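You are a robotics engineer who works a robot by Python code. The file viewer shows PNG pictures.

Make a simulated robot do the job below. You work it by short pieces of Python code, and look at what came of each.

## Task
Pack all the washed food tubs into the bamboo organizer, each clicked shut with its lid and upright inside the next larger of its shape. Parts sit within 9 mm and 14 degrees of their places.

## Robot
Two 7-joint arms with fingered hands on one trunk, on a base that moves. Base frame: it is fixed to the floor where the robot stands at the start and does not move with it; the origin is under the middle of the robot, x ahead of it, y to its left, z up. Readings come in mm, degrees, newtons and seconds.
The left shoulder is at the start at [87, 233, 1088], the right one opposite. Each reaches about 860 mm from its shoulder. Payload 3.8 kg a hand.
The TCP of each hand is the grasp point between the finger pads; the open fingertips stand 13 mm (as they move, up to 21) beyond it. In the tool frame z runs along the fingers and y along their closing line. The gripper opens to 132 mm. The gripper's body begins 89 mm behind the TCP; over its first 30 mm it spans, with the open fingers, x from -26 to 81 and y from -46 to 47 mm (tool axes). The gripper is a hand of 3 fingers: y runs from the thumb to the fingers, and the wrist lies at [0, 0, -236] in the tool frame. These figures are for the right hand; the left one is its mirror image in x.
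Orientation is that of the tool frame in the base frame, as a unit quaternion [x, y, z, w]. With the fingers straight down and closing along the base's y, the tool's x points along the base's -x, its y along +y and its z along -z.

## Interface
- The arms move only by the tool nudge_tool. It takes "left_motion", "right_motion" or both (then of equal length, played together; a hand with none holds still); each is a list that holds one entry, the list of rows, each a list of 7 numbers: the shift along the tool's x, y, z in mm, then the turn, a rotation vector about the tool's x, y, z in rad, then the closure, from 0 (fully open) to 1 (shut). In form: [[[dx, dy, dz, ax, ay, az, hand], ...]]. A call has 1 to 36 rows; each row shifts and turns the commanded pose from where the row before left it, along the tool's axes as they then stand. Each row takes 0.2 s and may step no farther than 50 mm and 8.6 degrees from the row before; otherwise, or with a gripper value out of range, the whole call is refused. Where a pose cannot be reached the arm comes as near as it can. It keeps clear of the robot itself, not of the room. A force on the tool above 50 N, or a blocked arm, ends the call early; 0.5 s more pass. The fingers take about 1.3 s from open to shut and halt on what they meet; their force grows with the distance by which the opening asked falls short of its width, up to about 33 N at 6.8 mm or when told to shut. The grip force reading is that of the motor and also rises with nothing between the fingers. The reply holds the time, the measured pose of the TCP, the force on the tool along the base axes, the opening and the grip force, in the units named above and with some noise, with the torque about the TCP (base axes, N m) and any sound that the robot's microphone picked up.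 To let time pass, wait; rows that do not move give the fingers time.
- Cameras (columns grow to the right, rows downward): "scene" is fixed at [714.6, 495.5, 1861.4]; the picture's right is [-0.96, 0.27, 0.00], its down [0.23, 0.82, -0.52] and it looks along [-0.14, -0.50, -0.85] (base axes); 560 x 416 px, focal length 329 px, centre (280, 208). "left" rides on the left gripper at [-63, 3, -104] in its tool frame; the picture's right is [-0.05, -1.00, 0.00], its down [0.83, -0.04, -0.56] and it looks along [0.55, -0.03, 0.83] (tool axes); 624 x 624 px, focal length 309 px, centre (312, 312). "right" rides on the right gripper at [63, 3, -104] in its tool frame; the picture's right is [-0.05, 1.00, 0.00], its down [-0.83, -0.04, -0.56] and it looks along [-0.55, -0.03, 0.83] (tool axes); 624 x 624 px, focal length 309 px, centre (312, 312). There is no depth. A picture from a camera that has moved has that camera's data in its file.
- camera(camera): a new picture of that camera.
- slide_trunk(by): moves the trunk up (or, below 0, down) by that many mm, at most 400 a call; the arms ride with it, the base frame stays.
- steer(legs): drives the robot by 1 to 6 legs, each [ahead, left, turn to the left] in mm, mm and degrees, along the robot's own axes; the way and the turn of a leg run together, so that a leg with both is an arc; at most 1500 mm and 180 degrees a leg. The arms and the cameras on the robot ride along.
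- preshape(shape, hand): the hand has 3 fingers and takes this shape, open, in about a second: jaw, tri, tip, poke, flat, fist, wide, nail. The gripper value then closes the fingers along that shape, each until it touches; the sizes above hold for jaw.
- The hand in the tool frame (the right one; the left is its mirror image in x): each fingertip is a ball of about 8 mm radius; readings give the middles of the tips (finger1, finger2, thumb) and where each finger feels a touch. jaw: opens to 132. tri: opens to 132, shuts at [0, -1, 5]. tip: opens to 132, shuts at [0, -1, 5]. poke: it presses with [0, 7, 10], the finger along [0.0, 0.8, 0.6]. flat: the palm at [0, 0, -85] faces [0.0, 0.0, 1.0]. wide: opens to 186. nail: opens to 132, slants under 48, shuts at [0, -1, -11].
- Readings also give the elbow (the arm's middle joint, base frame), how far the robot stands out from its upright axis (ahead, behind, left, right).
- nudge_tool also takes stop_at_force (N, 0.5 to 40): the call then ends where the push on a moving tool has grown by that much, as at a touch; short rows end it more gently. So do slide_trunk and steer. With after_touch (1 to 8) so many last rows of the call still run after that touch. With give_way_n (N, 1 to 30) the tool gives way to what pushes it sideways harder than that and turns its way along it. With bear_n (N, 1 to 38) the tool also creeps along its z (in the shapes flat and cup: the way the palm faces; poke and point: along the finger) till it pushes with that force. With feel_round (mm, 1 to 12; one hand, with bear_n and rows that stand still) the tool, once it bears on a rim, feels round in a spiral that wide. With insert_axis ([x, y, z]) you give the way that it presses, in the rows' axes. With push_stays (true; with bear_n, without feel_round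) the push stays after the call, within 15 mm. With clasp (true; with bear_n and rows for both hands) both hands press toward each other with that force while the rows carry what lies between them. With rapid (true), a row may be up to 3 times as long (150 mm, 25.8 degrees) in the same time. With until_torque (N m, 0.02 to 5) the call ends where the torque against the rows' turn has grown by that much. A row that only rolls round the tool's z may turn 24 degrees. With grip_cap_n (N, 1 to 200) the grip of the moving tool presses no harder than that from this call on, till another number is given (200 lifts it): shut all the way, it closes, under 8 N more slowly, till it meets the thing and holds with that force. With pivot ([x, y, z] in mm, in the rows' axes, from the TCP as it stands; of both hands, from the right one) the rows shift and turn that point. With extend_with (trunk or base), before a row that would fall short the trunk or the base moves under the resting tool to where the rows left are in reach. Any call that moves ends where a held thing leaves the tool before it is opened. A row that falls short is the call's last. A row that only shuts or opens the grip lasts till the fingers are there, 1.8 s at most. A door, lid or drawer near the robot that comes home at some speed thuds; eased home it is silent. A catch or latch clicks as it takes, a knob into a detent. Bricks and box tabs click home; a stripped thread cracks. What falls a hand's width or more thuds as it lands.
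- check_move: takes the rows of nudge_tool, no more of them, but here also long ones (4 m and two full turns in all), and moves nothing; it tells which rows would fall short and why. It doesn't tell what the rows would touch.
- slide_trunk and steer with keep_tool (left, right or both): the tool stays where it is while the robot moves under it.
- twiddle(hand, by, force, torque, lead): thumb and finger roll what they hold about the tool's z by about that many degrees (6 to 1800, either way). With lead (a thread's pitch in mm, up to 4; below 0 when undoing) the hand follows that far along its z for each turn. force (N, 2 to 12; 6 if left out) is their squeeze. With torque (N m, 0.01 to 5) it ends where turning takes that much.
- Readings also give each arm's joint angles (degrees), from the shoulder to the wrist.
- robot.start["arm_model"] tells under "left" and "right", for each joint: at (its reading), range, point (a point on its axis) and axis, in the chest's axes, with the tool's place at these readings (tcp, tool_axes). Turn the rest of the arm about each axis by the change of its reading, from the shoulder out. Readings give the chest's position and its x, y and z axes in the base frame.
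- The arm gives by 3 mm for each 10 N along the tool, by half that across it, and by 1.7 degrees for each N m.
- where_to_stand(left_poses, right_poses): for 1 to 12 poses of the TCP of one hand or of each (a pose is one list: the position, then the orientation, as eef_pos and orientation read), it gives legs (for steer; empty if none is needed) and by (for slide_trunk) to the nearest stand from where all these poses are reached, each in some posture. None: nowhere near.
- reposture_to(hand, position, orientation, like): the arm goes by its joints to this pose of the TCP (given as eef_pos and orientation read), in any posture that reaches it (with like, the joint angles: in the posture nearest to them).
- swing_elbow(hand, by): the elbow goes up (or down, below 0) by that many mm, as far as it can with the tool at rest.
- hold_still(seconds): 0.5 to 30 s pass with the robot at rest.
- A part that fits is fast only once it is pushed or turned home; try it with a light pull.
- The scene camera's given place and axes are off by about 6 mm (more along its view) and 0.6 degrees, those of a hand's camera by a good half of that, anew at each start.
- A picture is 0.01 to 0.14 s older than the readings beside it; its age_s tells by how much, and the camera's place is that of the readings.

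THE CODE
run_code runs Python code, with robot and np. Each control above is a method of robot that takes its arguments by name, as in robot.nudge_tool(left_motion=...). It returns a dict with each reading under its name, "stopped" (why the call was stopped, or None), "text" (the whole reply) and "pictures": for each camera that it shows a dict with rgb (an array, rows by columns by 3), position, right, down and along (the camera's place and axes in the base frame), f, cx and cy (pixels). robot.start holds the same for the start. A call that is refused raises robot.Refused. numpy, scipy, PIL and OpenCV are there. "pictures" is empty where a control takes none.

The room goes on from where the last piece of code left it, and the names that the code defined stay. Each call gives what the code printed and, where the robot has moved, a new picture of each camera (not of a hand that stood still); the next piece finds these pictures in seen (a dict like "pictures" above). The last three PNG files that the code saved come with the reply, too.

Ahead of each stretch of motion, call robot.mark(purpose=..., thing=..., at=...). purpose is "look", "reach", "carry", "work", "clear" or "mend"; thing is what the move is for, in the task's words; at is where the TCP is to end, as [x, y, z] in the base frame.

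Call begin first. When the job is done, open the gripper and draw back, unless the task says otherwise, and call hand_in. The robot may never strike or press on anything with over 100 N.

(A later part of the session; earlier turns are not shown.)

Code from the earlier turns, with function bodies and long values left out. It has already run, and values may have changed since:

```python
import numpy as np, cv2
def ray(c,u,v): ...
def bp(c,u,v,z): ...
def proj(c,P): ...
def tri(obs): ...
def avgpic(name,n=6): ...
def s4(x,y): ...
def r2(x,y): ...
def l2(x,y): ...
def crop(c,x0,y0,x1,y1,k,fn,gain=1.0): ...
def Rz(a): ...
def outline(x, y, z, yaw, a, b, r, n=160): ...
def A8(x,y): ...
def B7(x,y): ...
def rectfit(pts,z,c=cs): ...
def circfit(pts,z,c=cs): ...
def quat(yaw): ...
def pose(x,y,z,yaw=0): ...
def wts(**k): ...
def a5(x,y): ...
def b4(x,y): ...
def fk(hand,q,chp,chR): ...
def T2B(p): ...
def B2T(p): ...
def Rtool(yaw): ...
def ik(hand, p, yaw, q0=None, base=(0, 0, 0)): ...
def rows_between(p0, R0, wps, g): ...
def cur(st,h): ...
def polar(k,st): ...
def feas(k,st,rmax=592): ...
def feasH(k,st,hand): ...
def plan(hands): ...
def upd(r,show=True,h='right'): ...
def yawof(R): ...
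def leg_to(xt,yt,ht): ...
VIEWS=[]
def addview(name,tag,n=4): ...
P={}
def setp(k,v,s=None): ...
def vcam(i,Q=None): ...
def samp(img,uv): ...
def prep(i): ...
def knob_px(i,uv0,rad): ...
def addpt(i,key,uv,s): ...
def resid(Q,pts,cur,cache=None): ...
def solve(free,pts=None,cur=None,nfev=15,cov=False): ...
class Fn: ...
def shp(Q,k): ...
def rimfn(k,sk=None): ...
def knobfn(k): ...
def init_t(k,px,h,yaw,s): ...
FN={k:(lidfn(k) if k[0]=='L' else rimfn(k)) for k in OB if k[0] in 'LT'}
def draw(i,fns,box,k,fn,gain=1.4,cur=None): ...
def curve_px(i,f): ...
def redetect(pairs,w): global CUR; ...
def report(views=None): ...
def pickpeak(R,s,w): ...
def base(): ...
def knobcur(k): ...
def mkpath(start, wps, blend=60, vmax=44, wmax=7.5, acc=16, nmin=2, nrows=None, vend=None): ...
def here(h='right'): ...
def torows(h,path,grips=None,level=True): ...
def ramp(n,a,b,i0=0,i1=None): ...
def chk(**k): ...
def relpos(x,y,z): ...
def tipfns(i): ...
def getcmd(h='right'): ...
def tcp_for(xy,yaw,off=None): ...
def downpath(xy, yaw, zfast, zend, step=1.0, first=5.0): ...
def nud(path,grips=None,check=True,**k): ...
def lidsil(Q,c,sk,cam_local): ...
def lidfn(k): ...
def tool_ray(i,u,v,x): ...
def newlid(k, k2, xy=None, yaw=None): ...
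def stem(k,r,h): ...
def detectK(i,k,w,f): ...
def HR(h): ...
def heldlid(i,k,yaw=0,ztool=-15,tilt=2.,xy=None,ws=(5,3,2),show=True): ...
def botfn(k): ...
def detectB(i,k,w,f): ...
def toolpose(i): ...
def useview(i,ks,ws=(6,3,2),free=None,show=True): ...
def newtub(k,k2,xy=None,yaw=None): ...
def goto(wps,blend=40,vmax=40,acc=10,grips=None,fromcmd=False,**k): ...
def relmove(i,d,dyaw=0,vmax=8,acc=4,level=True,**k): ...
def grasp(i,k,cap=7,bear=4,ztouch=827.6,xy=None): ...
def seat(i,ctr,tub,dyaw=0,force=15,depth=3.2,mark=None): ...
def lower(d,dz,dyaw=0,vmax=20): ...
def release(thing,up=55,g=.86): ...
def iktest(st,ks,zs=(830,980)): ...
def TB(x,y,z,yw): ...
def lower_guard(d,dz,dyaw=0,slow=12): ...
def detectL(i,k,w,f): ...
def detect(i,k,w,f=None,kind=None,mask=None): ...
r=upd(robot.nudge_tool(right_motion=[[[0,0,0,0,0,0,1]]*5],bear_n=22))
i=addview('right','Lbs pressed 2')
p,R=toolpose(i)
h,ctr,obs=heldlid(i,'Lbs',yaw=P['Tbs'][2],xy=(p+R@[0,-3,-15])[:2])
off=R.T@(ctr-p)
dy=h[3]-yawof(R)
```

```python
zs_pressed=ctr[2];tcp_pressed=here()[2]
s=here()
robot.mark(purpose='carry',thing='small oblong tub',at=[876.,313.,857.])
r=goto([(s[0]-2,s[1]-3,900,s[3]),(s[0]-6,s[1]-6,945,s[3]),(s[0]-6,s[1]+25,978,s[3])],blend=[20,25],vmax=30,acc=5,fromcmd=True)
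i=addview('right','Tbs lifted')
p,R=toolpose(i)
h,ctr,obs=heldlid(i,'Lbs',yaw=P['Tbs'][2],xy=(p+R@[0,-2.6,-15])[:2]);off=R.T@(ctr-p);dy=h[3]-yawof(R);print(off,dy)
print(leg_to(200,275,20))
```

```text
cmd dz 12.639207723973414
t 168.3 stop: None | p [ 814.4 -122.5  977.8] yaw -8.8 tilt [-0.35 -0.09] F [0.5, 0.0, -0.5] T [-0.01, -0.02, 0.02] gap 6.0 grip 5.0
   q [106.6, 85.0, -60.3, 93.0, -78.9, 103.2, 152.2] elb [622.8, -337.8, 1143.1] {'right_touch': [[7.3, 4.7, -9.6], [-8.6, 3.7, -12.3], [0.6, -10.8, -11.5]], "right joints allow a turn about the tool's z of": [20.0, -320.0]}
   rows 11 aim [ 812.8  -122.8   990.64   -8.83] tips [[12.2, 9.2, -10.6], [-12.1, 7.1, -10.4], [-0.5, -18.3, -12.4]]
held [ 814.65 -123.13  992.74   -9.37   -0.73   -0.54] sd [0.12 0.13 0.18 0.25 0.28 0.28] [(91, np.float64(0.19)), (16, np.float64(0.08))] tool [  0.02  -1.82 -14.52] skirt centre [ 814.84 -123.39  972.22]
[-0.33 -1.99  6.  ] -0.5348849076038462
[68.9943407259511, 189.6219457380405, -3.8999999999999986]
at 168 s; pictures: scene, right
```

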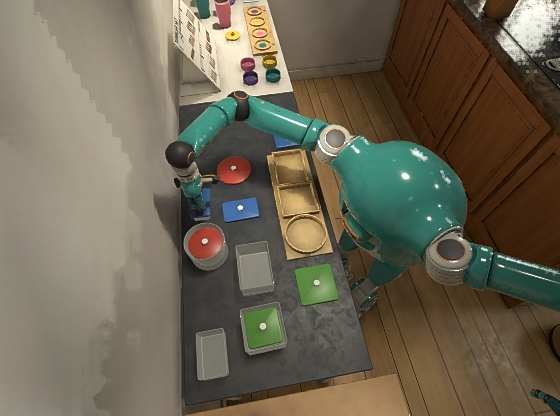

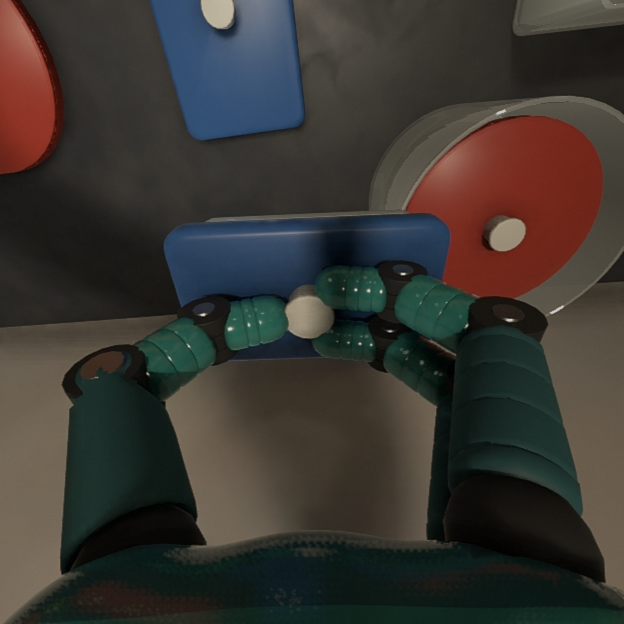

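```python
r=upd(robot.steer(legs=[leg_to(200,275,20)]));print(base(),B2T((*base()[:2],0)),r['right_fingertips'])
i=addview('right','stand4')
p,R=toolpose(i)
h,ctr,obs=heldlid(i,'Lbs',yaw=yawof(R),xy=(p+R@[0,-2,-15])[:2]);off=R.T@(ctr-p);dy=h[3]-yawof(R);print(off,dy)
draw(i,[FN[k] for k in ['hl','Tbm','Tbl','Tql2','Trl2','Lbm']],(0,0,624,624),2,'a.png')
```

```text
t 170.7 stop: None | p [815.3  38.  976.7] yaw -12.6 tilt [-0.24 -0.09] F [0.4, 0.2, -0.4] T [0.05, 0.02, 0.0] gap 6.0 grip 6.1
   q [106.6, 85.0, -60.3, 93.0, -78.9, 103.1, 152.2] elb [606.4, -161.2, 1142.2] {'right_touch': [[7.7, 4.3, -9.1], [-8.0, 4.3, -11.7], [0.2, -10.8, -11.2]]}
(227.6, 253.2, 14.4) [198.92 276.3    0.  ] [[12.2, 9.2, -10.6], [-12.1, 7.1, -10.4], [-0.5, -18.3, -12.4]]
held [815.8   39.28 991.34 -12.81  -0.42   0.01] sd [0.12 0.1  0.18 0.24 0.26 0.32] [(84, np.float64(0.1)), (20, np.float64(0.13))] tool [  0.19  -1.88 -14.09] skirt centre [815.8   39.13 970.82]
[ 0.08 -1.98  6.43] -0.1839094799187624
at 171 s; pictures: scene, right, left, a.png
```

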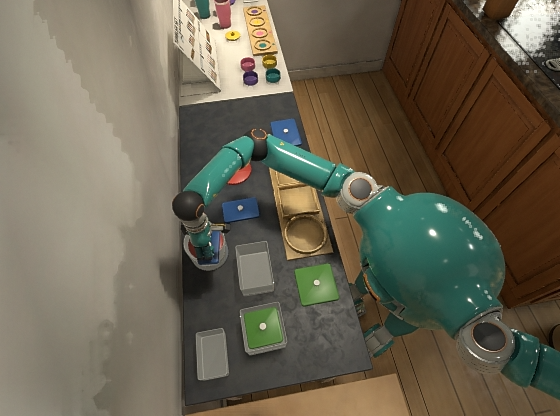

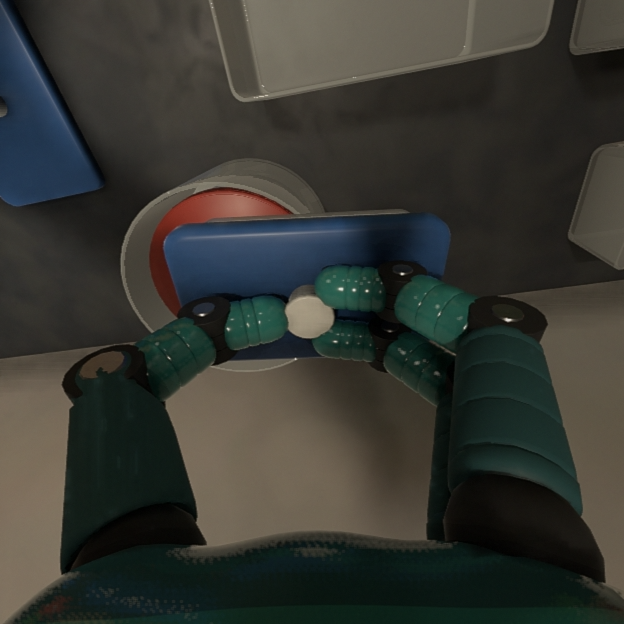

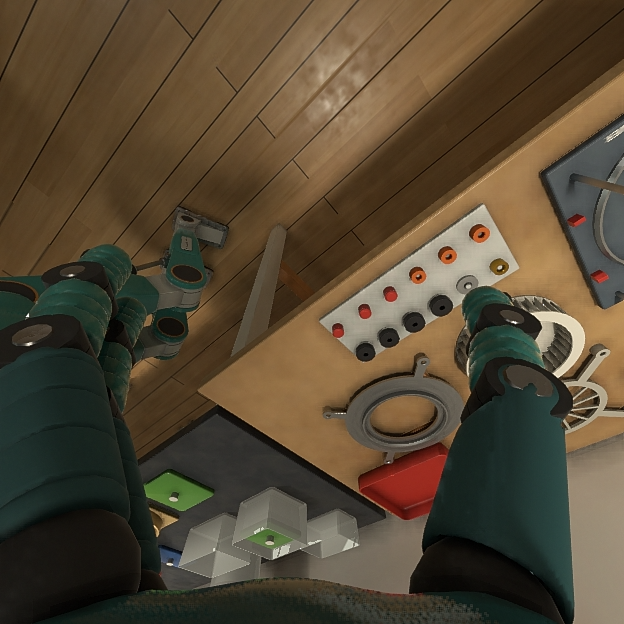

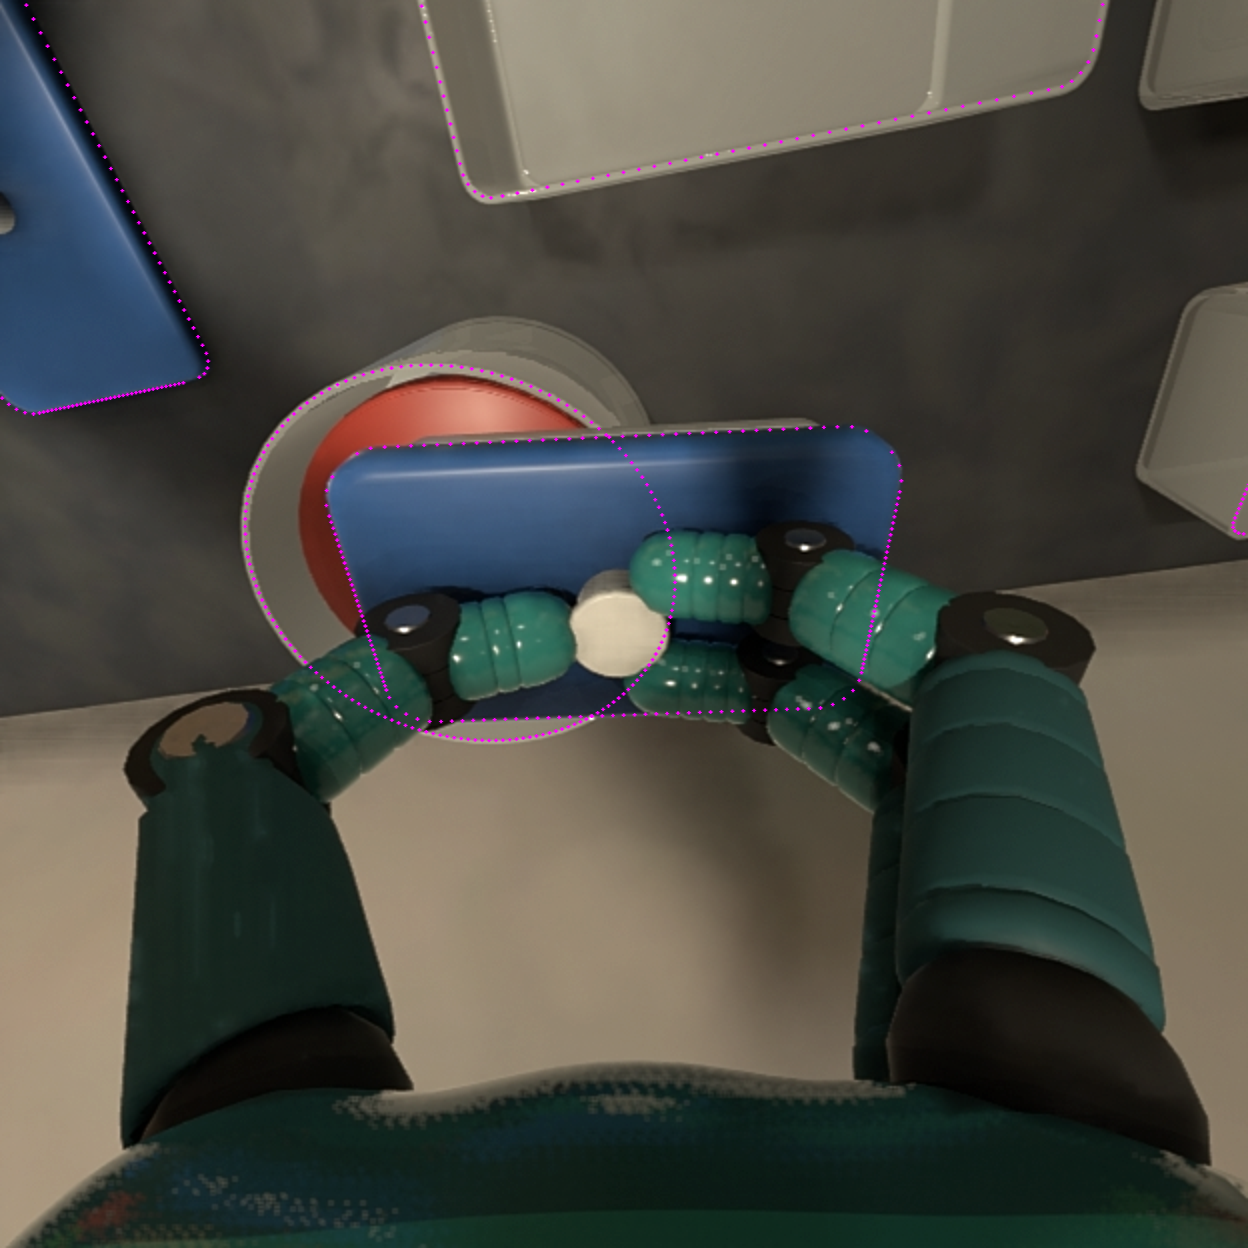

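```python
YW=P['Tbm'][2]-dy;xy=tcp_for(P['Tbm'],YW,off);s=here()
r=goto([(850,150,970,-9),(xy[0],xy[1],945,YW),(xy[0],xy[1],918,YW)],blend=[60,25],vmax=34,acc=6)
i=addview('right','Tbs over Tbm')
sd=useview(i,['Tbm','Bbm','Tql2'],ws=(5,3,2),free=['v%d'%i,'Tbm']);print(P['Tbm'],sd)
p,R=toolpose(i)
h,ctr,obs=heldlid(i,'Lbs',yaw=YW+dy,xy=(p+R@[0,-2,-15])[:2])
print('d',P['Tbm'][[0,1,3]]-ctr,P['Tbm'][2]-h[3],zs_pressed)
draw(i,[FN[k] for k in ['hl','hk','Tbm','Bbm','Tql2']],(0,0,624,624),2,'a.png')
```

```text
t 174.2 stop: None | p [876.8 315.8 918.8] yaw -6.0 tilt [0.23 0.1 ] F [-0.3, 0.1, -0.2] T [-0.04, -0.01, 0.0] gap 6.1 grip 5.4
   q [116.6, 37.4, -67.4, 53.3, -91.4, 98.6, 151.5] elb [684.8, 88.4, 1112.7] {'right_touch': [[8.3, 5.1, -9.1], [-8.2, 5.1, -9.9], [0.1, -12.4, -10.6]], "right joints allow a turn about the tool's z of": [20.0, -320.0]}
   rows 15 aim [876.47 313.04 918.    -5.76] tips [[12.1, 9.1, -10.8], [-12.1, 7.1, -10.4], [-0.5, -18.3, -12.4]]
65 Tbm n63 0.16; 65 Bbm n37 0.32; 
v [-0.55 -0.58  1.05  0.03 -0.02  0.01]
[876.17 311.08  -5.92 875.27] {'v65': array([0.21, 0.18, 0.22, 0.05, 0.06, 0.05]), 'Tbm': array([0.05, 0.08, 0.06, 0.06])}
held [877.07 314.31 931.32  -5.75  -0.14   0.8 ] sd [0.12 0.09 0.18 0.22 0.26 0.3 ] [(77, np.float64(0.15)), (19, np.float64(0.13))] tool [  0.01  -1.65 -14.05] skirt centre [876.78 314.26 910.8 ]
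d [ -0.61  -3.17 -35.53] -0.1675587050508769 847.5986039215261
at 174 s; pictures: scene, right, a.png
```

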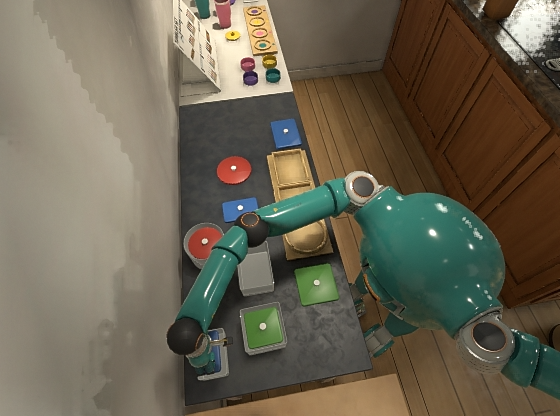

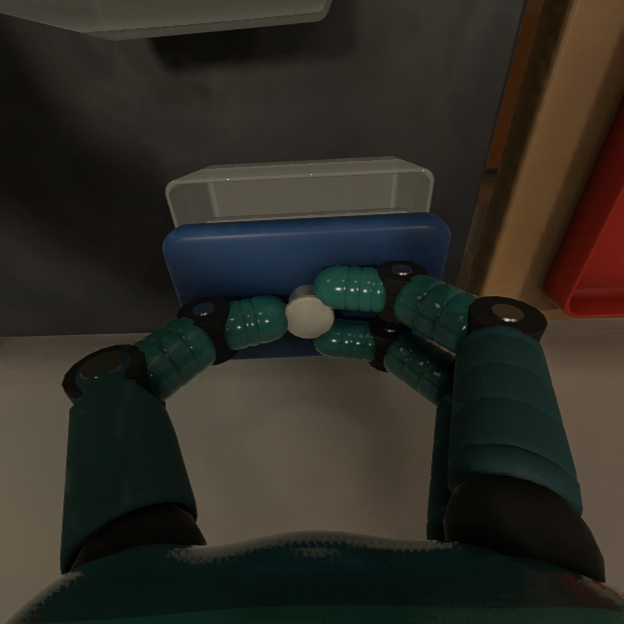

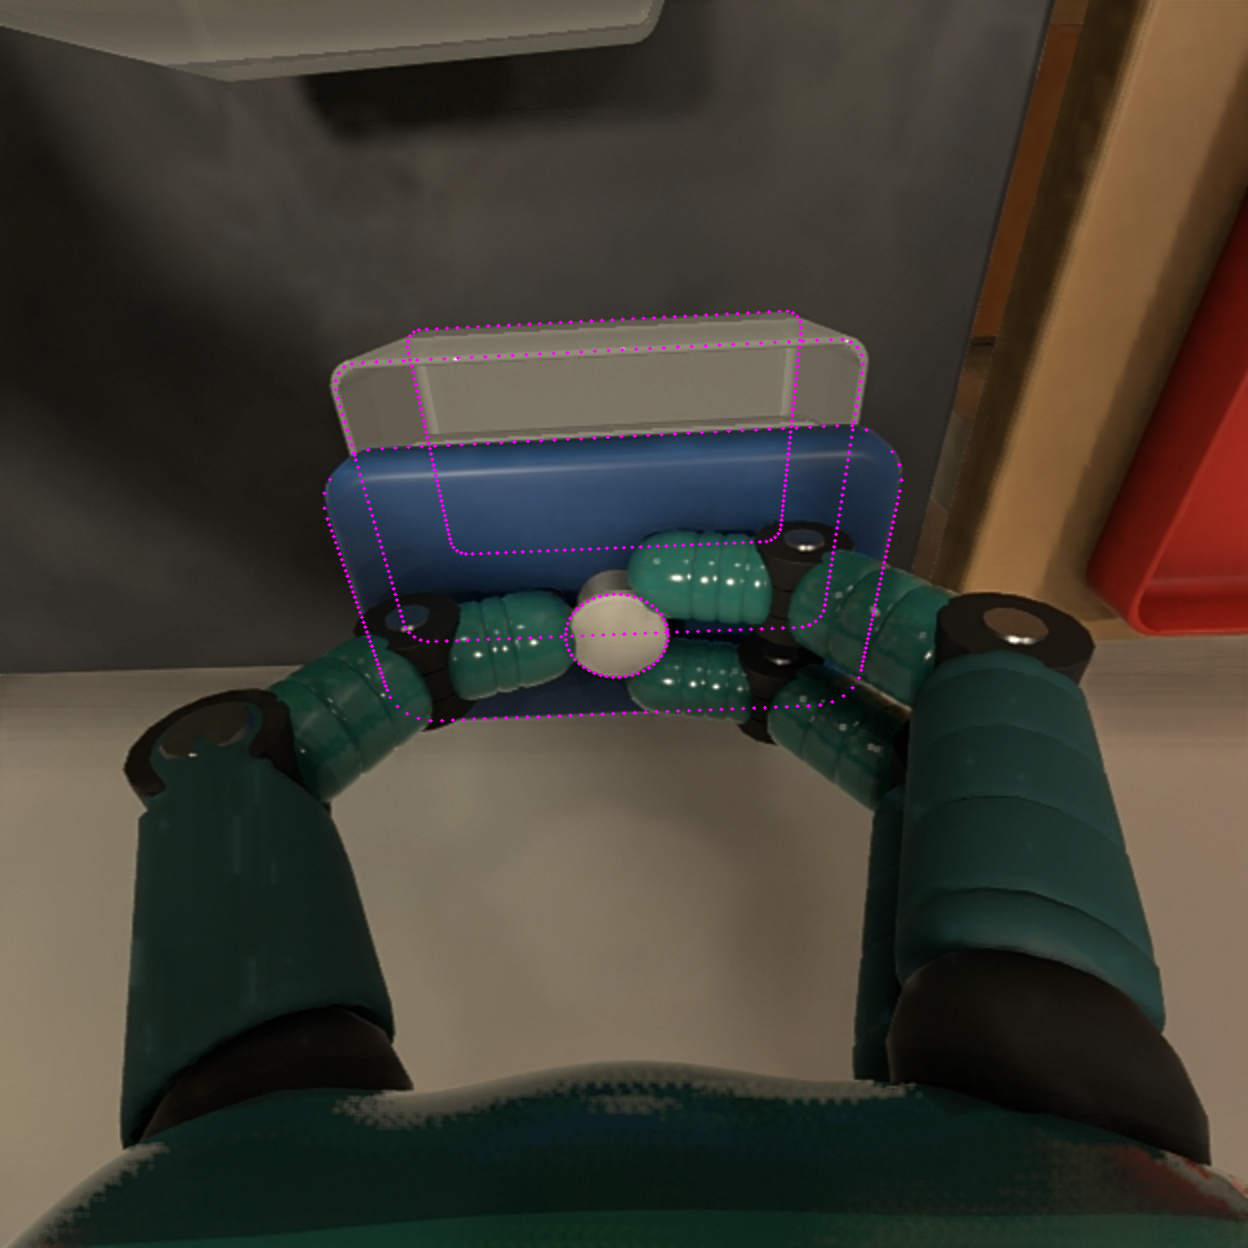

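```python
d=P['Tbm'][:2]-ctr[:2]
r=lower(d,zs_pressed+2.7-ctr[2],dyaw=P['Tbm'][2]-h[3],vmax=16)
i=addview('right','Tbs in Tbm')
sd=useview(i,['Tbm','Bbm'],ws=(4,2),free=['v%d'%i])
p,R=toolpose(i)
h,ctr,obs=heldlid(i,'Lbs',yaw=P['Tbm'][2],xy=(p+R@[0,-2,-15])[:2])
print('d',P['Tbm'][[0,1,3]]-ctr,P['Tbm'][2]-h[3])
draw(i,[FN[k] for k in ['hl','hk','Tbm','Bbm']],(0,112,624,512),2,'a.png')
```

```text
t 176.2 stop: None | p [876.  311.9 858.3] yaw -6.0 tilt [0.23 0.1 ] F [1.0, 1.5, -0.3] T [0.01, -0.03, 0.05] gap 6.1 grip 5.6
   q [111.0, 37.8, -68.7, 56.8, -93.3, 93.2, 152.9] elb [689.8, 78.8, 1080.5] {'right_touch': [[7.8, 5.1, -7.8], [-8.6, 5.3, -9.5], [1.2, -11.4, -10.7]], "right joints allow a turn about the tool's z of": [20.0, -320.0]}
   rows 8 aim [876.19 312.63 858.3   -6.13]
66 Tbm n113 0.15; 66 Bbm n37 0.44; 
v [-0.34 -0.9   0.43  0.05 -0.01  0.02]
held [876.1  310.86 870.46  -5.89   0.13   0.92] sd [0.12 0.11 0.15 0.65 0.33 0.26] [(44, np.float64(0.08)), (14, np.float64(0.11))] tool [ -0.54  -1.87 -13.27] skirt centre [875.77 310.9  849.94]
d [ 0.4   0.18 25.33] -0.02237019877491253
at 176 s; pictures: scene, right, a.png
```

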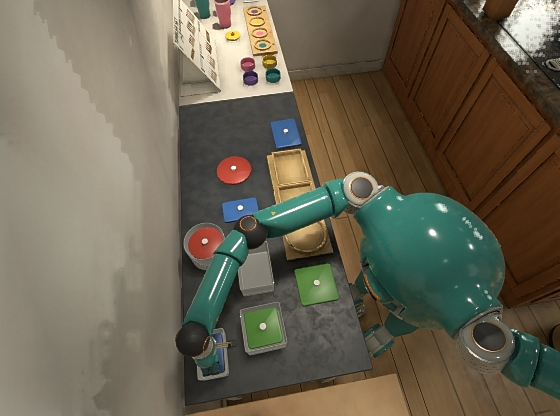

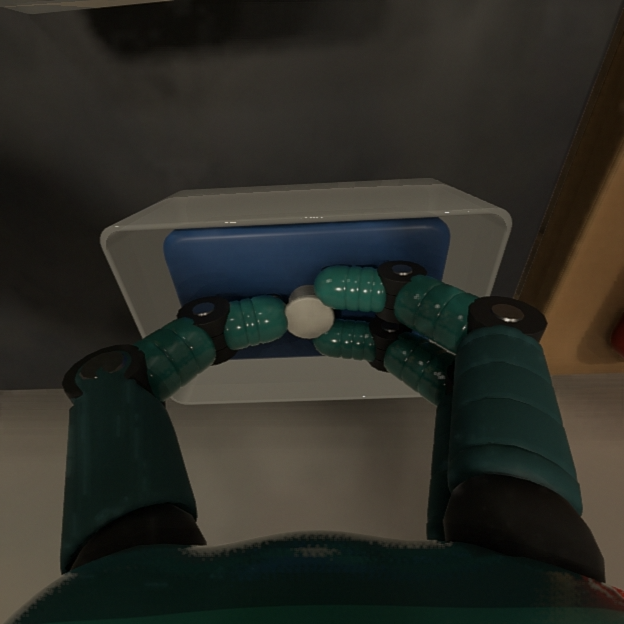

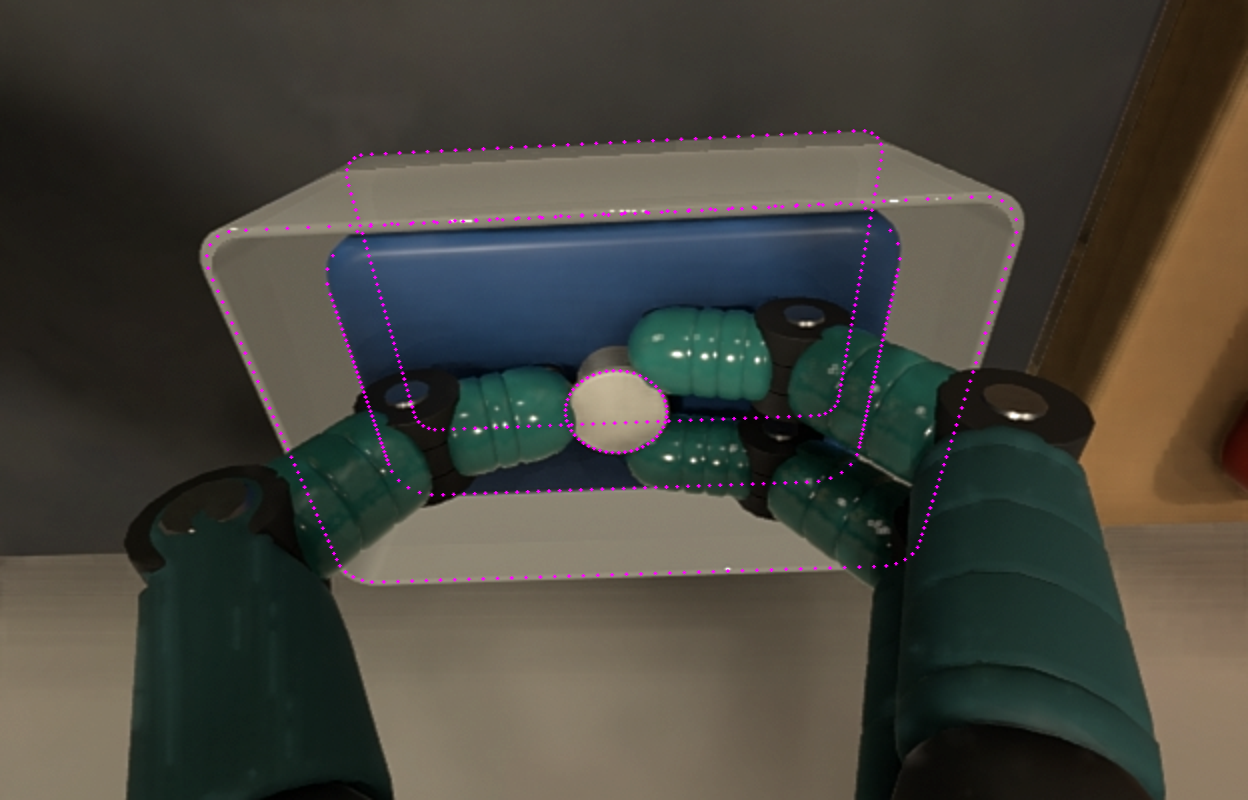

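```python
r=release('small oblong tub',up=70,g=.85)
i=addview('right','above Tbm')
newtub('Tbm','Tbm2')
sd=useview(i,['Tbm2','Bbm2'],ws=(5,3,2),free=['v%d'%i,'Tbm2'])
print(i,P['Tbm2'],P['Tbm'],sd)
h,ctr,obs=heldlid(i,'Lbs',yaw=P['Tbm2'][2],ztool=here()[2]-870.5,xy=P['Tbm2'][:2])
draw(i,[FN['Tbm2'],FN['Bbm2'],FN['hl'],FN['hk']],(112,60,512,400),3,'a.png')
```

```text
t 179.1 stop: None | p [876.6 310.4 930.6] yaw -6.0 tilt [0.23 0.1 ] F [0.1, 0.8, 0.3] T [0.0, 0.02, -0.02] gap 26.2 grip 0.1
   q [117.5, 38.0, -67.1, 53.4, -90.9, 99.6, 151.4] elb [688.9, 87.6, 1115.9] {"right joints allow a turn about the tool's z of": [20.0, -320.0]}
67 Tbm2 n123 0.20; 67 Bbm2 n37 0.34; 
v [-0.   -1.08  1.61  0.06  0.    0.  ]
67 [877.38 310.54  -5.87 875.77] [876.17 311.08  -5.92 875.27] {'v67': array([0.55, 0.49, 0.4 , 0.06, 0.06, 0.06]), 'Tbm2': array([0.58, 0.59, 0.13, 0.26])}
held [876.73 311.13 870.92  -6.23   0.04   0.43] sd [0.18 0.12 0.41 0.37 0.37 0.59] [(148, np.float64(0.3)), (48, np.float64(0.16))] tool [ 1.42 -1.82 58.17] skirt centre [876.58 311.14 850.4 ]
at 179 s; pictures: scene, right, a.png
```

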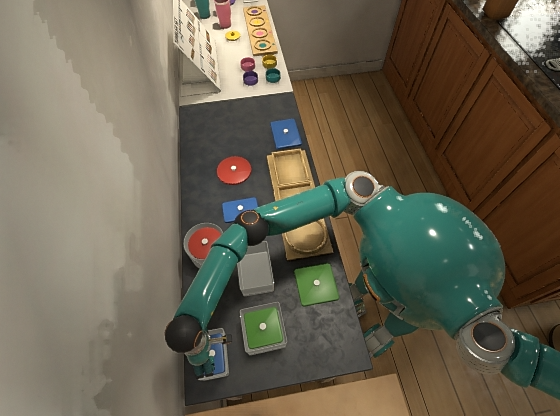

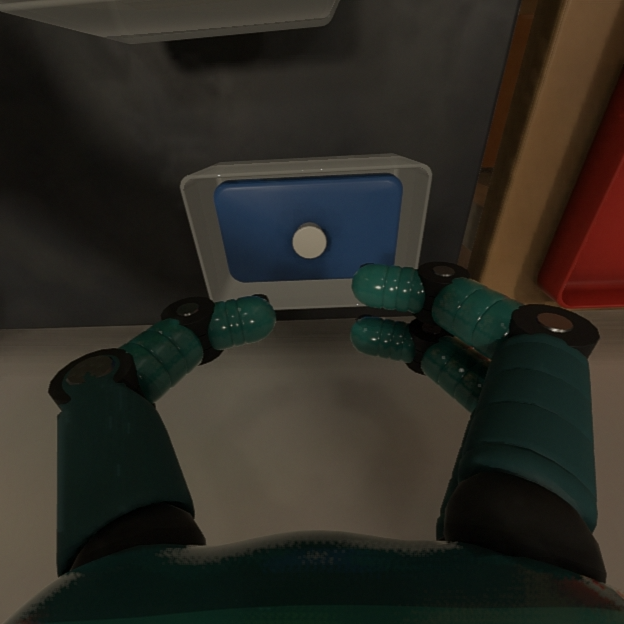

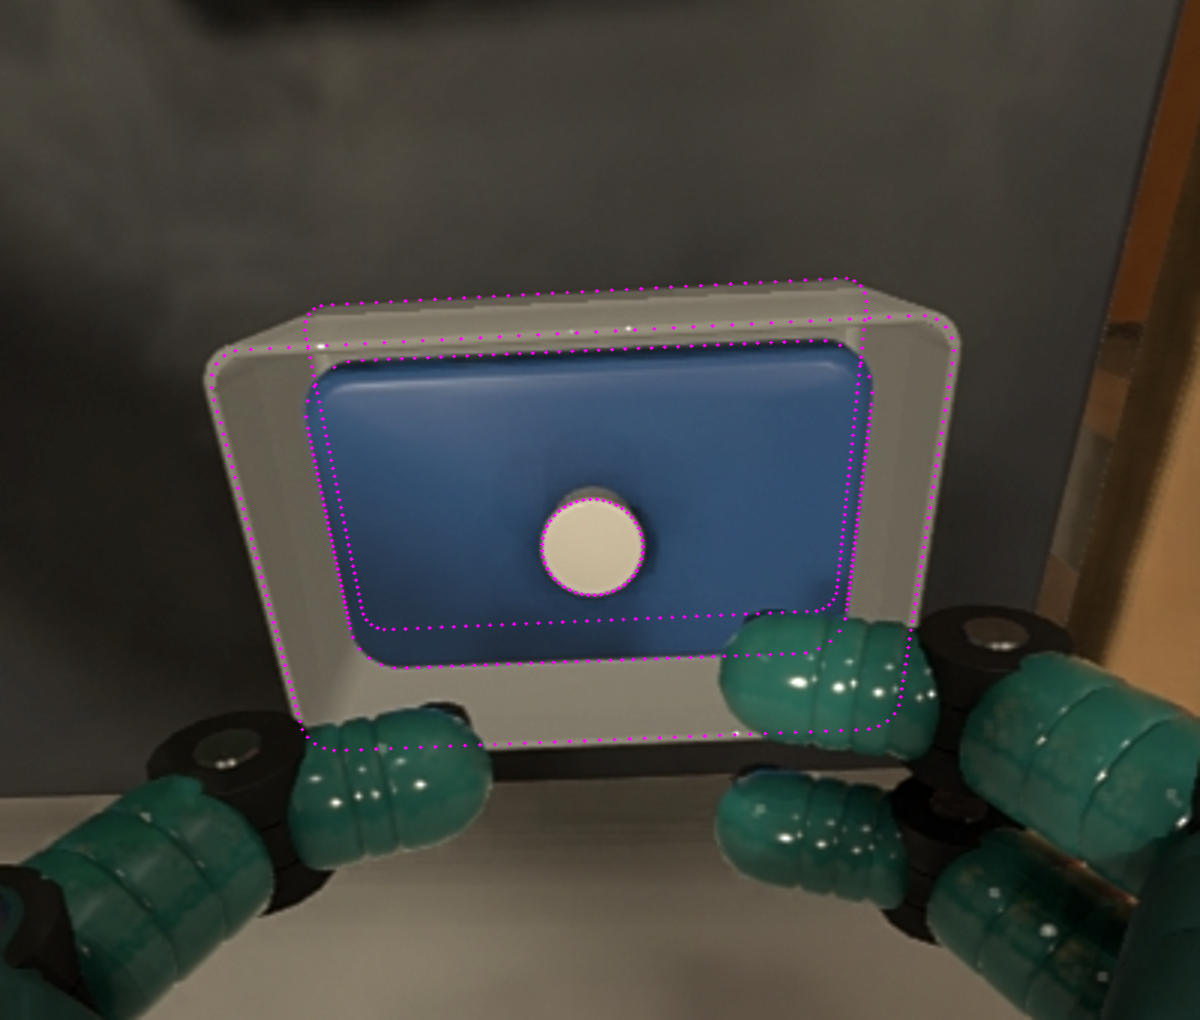

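```python
YW=85.;xy=tcp_for(P['Lbm'],YW)
robot.mark(purpose='reach',thing='middle oblong lid',at=[float(xy[0]),float(xy[1]),828.])
r=goto([(835,220,955,2),(735,-40,955,60),(xy[0],xy[1],915,YW),(xy[0],xy[1],848,YW)],blend=[50,70,40],vmax=46,acc=12)
i=addview('right','hover Lbm')
sd=useview(i,['Lbm','Kbm','Lrl','Krl'],ws=(6,3,2),free=['v%d'%i,'Lbm','SLbm','Lrl'])
print(i,P['Lbm'],P['SLbm'],P['Lrl'],sd)
draw(i,[FN[k] for k in ['Lbm','Kbm','Lrl','Krl','Trl2']],(0,0,624,624),2,'a.png')
```

```text
t 183.1 stop: None | p [ 696.5 -152.7  848.8] yaw 85.1 tilt [-0.08  0.08] F [-0.1, -0.3, -0.3] T [0.0, -0.03, -0.05] gap 26.2 grip 0.1
   q [81.1, 122.8, -74.2, 114.6, -72.9, 66.4, 30.8] elb [435.8, -246.9, 1199.1] {"right joints allow a turn about the tool's z of": [140.0, -200.0]}
   rows 18 aim [ 694.63 -153.62  848.     85.  ] tips [[12.1, 22.0, -10.7], [-11.8, 21.8, -10.0], [-0.2, -23.7, -12.1]]
68 Lbm n106 0.38; 68 Kbm n47 0.25; 
v [-0.42  0.5  -0.06 -0.01 -0.01  0.  ]
68 [ 693.35 -153.52   85.33] [42.18 64.82  8.8 ] [ 678.15 -341.8     0.  ] {'v68': array([0.17, 0.16, 0.24, 0.06, 0.06, 0.06]), 'Lbm': array([0.07, 0.06, 0.1 ]), 'SLbm': array([0.08, 0.08, 0.57]), 'Lrl': array([0.03, 0.05, 0.  ])}
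at 183 s; pictures: scene, right, a.png
```

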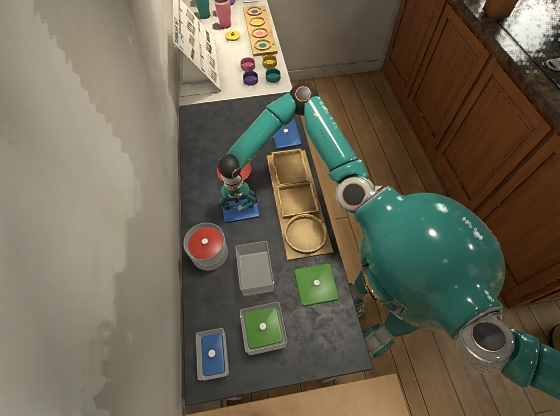

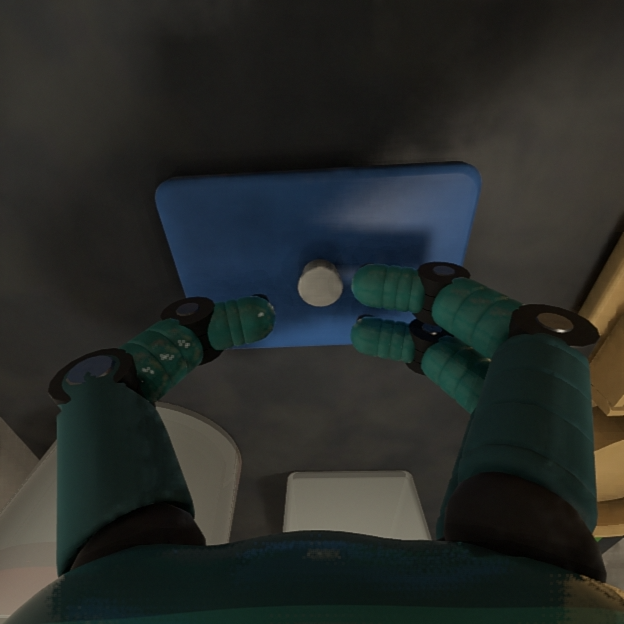

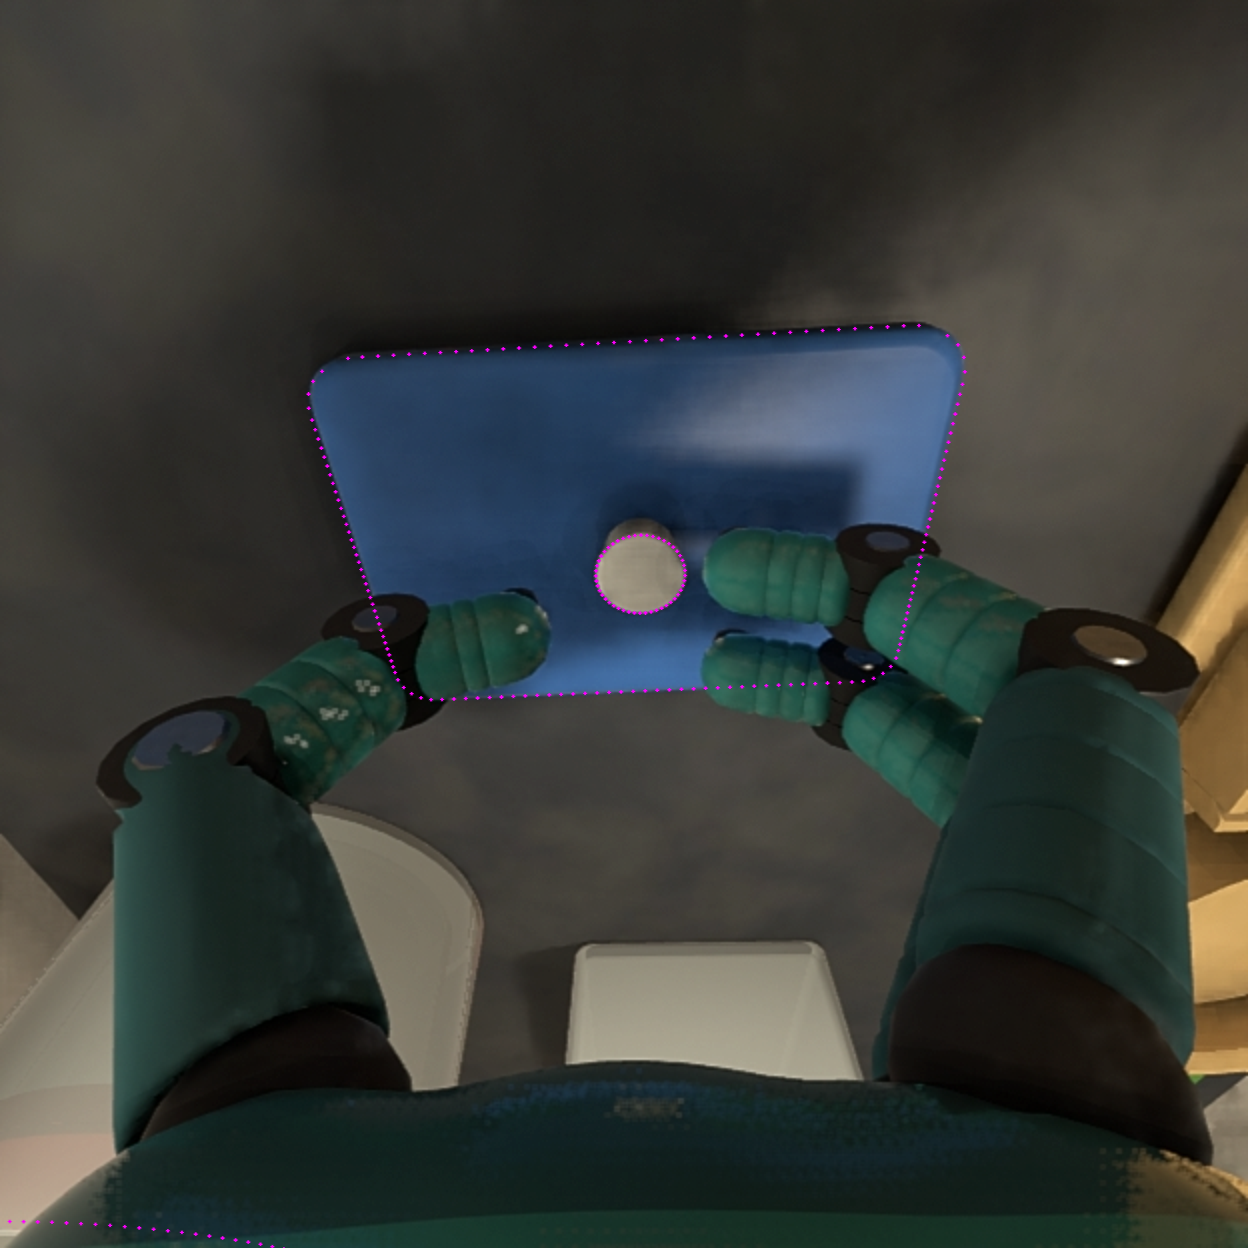

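```python
def heldbest(j,k,yaw,ys=(-2.5,0,2.5),ztool=-15):
    p,R=toolpose(j);best=None
    for y in ys:
        try: h,ctr,obs=heldlid(j,k,yaw=yaw,xy=(p+R@[0.3,y,ztool])[:2],ztool=ztool,show=False)
        except Exception as e: continue
        n=sum(len(o['uv']) for o in obs)
        if best is None or n>best[0]: best=(n,h)
    h,ctr,obs=heldlid(j,k,yaw=best[1][3],xy=best[1][:2],ztool=(R.T@(best[1][:3]-p))[2],ws=(3,2))
    return h,ctr,R.T@(ctr-p),h[3]-yawof(R)
j,off,dy=grasp(i,'Lbm',cap=8)
h,ctr,off,dy=heldbest(j,'Lbm',P['Lbm'][2]);print(j,off,dy)
draw(j,[FN['hl'],FN['hk']],(60,112,564,462),2,'a.png')
```

```text
t 184.4 stop: None | p [ 692.8 -154.3  829.9] yaw 85.2 tilt [-0.26 -0.39] F [-0.3, 0.3, 0.4] T [0.0, -0.02, 0.01] gap 26.2 grip 0.1
   q [79.4, 121.8, -75.5, 115.1, -74.8, 63.7, 31.7] elb [442.0, -245.9, 1192.3] {"right joints allow a turn about the tool's z of": [140.0, -200.0]}
t 186.8 stop: None | p [ 692.9 -153.2  825.8] yaw 85.0 tilt [-0.26 -0.39] F [1.1, 0.2, 6.0] T [0.01, 0.0, 0.0] gap 7.7 grip 7.8
   q [79.0, 121.6, -75.6, 115.1, -75.1, 63.1, 31.9] elb [440.1, -249.9, 1189.7] {'left_mean force': [0.14, 0.09, -0.14], 'right_mean force': [-0.2, 0.02, 2.08], 'right_touch': [[9.2, 6.1, -8.1], [-8.9, 5.6, -9.3], [0.2, -12.1, -9.5]], "right joints allow a turn about the tool's z of": [140.0, -200.0]}
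   tips [[11.6, 9.0, -10.8], [-12.9, 7.3, -10.3], [0.5, -17.5, -13.0]]
held [ 696.08 -153.07  841.43   85.45   -0.07    0.37] sd [0.1  0.12 0.2  0.18 0.22 0.22] [(91, np.float64(0.22)), (23, np.float64(0.29))] tool [ -0.62  -1.62 -14.54] skirt centre [ 695.95 -153.1   820.91]
held [ 696.18 -152.83  841.07   85.27   -0.08    0.14] sd [0.1  0.11 0.14 0.2  0.23 0.18] [(106, np.float64(0.24)), (22, np.float64(0.27))] tool [ -0.87  -1.7  -14.18] skirt centre [ 696.13 -152.86  820.55]
69 [-0.98 -1.73  6.34] 0.29858683494454397
at 187 s; pictures: scene, right, a.png
```

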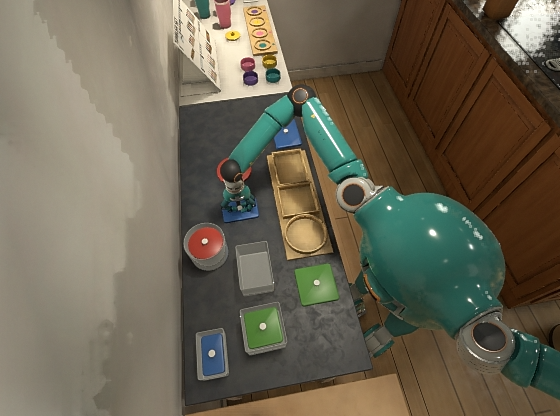

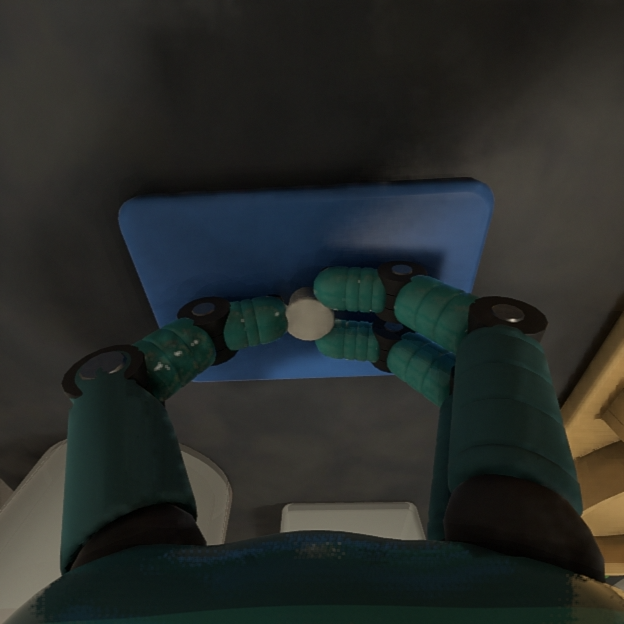

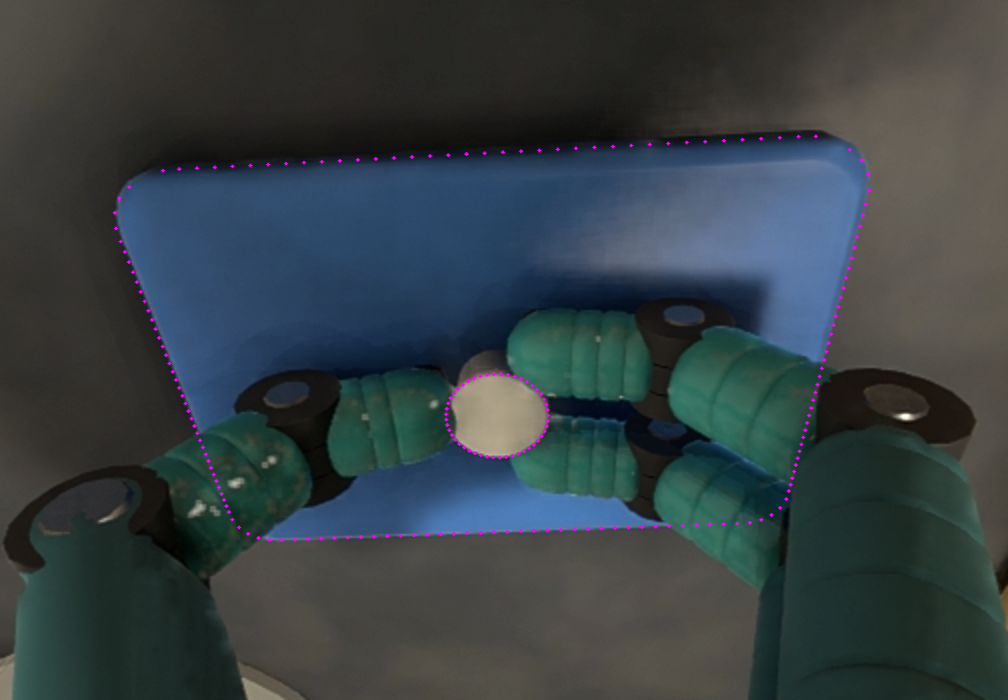

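```python
YW=P['Tbm'][2]-dy;xy=tcp_for(P['Tbm'],YW,off);s=here()
robot.mark(purpose='carry',thing='middle oblong lid',at=[float(xy[0]),float(xy[1]),878.])
r=goto([(s[0],s[1],925,s[3]),(735,-40,952,58),(835,210,948,2),(xy[0],xy[1],925,YW),(xy[0],xy[1],893,YW)],blend=[45,60,50,22],vmax=42,acc=7,fromcmd=True)
i=addview('right','Lbm over Tbm')
sd=useview(i,['Tbm','Bbm'],ws=(4,2),free=['v%d'%i]);
h,ctr,off,dy=heldbest(i,'Lbm',YW+dy)
print('d',P['Tbm'][[0,1,3]]-ctr,P['Tbm'][2]-h[3])
draw(i,[FN[k] for k in ['hl','hk','Tbm','Bbm','Tql2']],(0,0,624,624),2,'a.png')
```

```text
cmd dz 0.7091896515289591
t 191.7 stop: None | p [874.2 312.7 894.1] yaw -6.0 tilt [0.13 0.22] F [-0.1, -0.3, -0.1] T [0.0, -0.01, 0.03] gap 6.2 grip 8.7
   q [114.2, 38.5, -67.8, 56.6, -92.0, 96.5, 153.2] elb [688.9, 77.6, 1094.9] {'right_touch': [[7.6, 5.3, -10.4], [-8.1, 5.2, -9.7], [0.1, -11.4, -12.3]], "right joints allow a turn about the tool's z of": [20.0, -320.0]}
   rows 22 aim [875.38 312.92 893.71  -6.21] tips [[12.1, 8.1, -11.2], [-12.9, 7.3, -10.3], [0.6, -17.1, -12.1]]
70 Bbm n37 0.12; 
v [-0.01 -0.23 -0.11  0.01 -0.    0.01]
held [874.25 310.93 908.49  -5.82  -0.87   0.04] sd [0.11 0.12 0.18 0.19 0.26 0.26] [(87, np.float64(0.19)), (15, np.float64(0.26))] tool [ -0.36  -1.59 -14.47] skirt centre [874.23 310.62 887.97]
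d [  1.94   0.47 -12.7 ] -0.09521489422118101
at 192 s; pictures: scene, right, a.png
```

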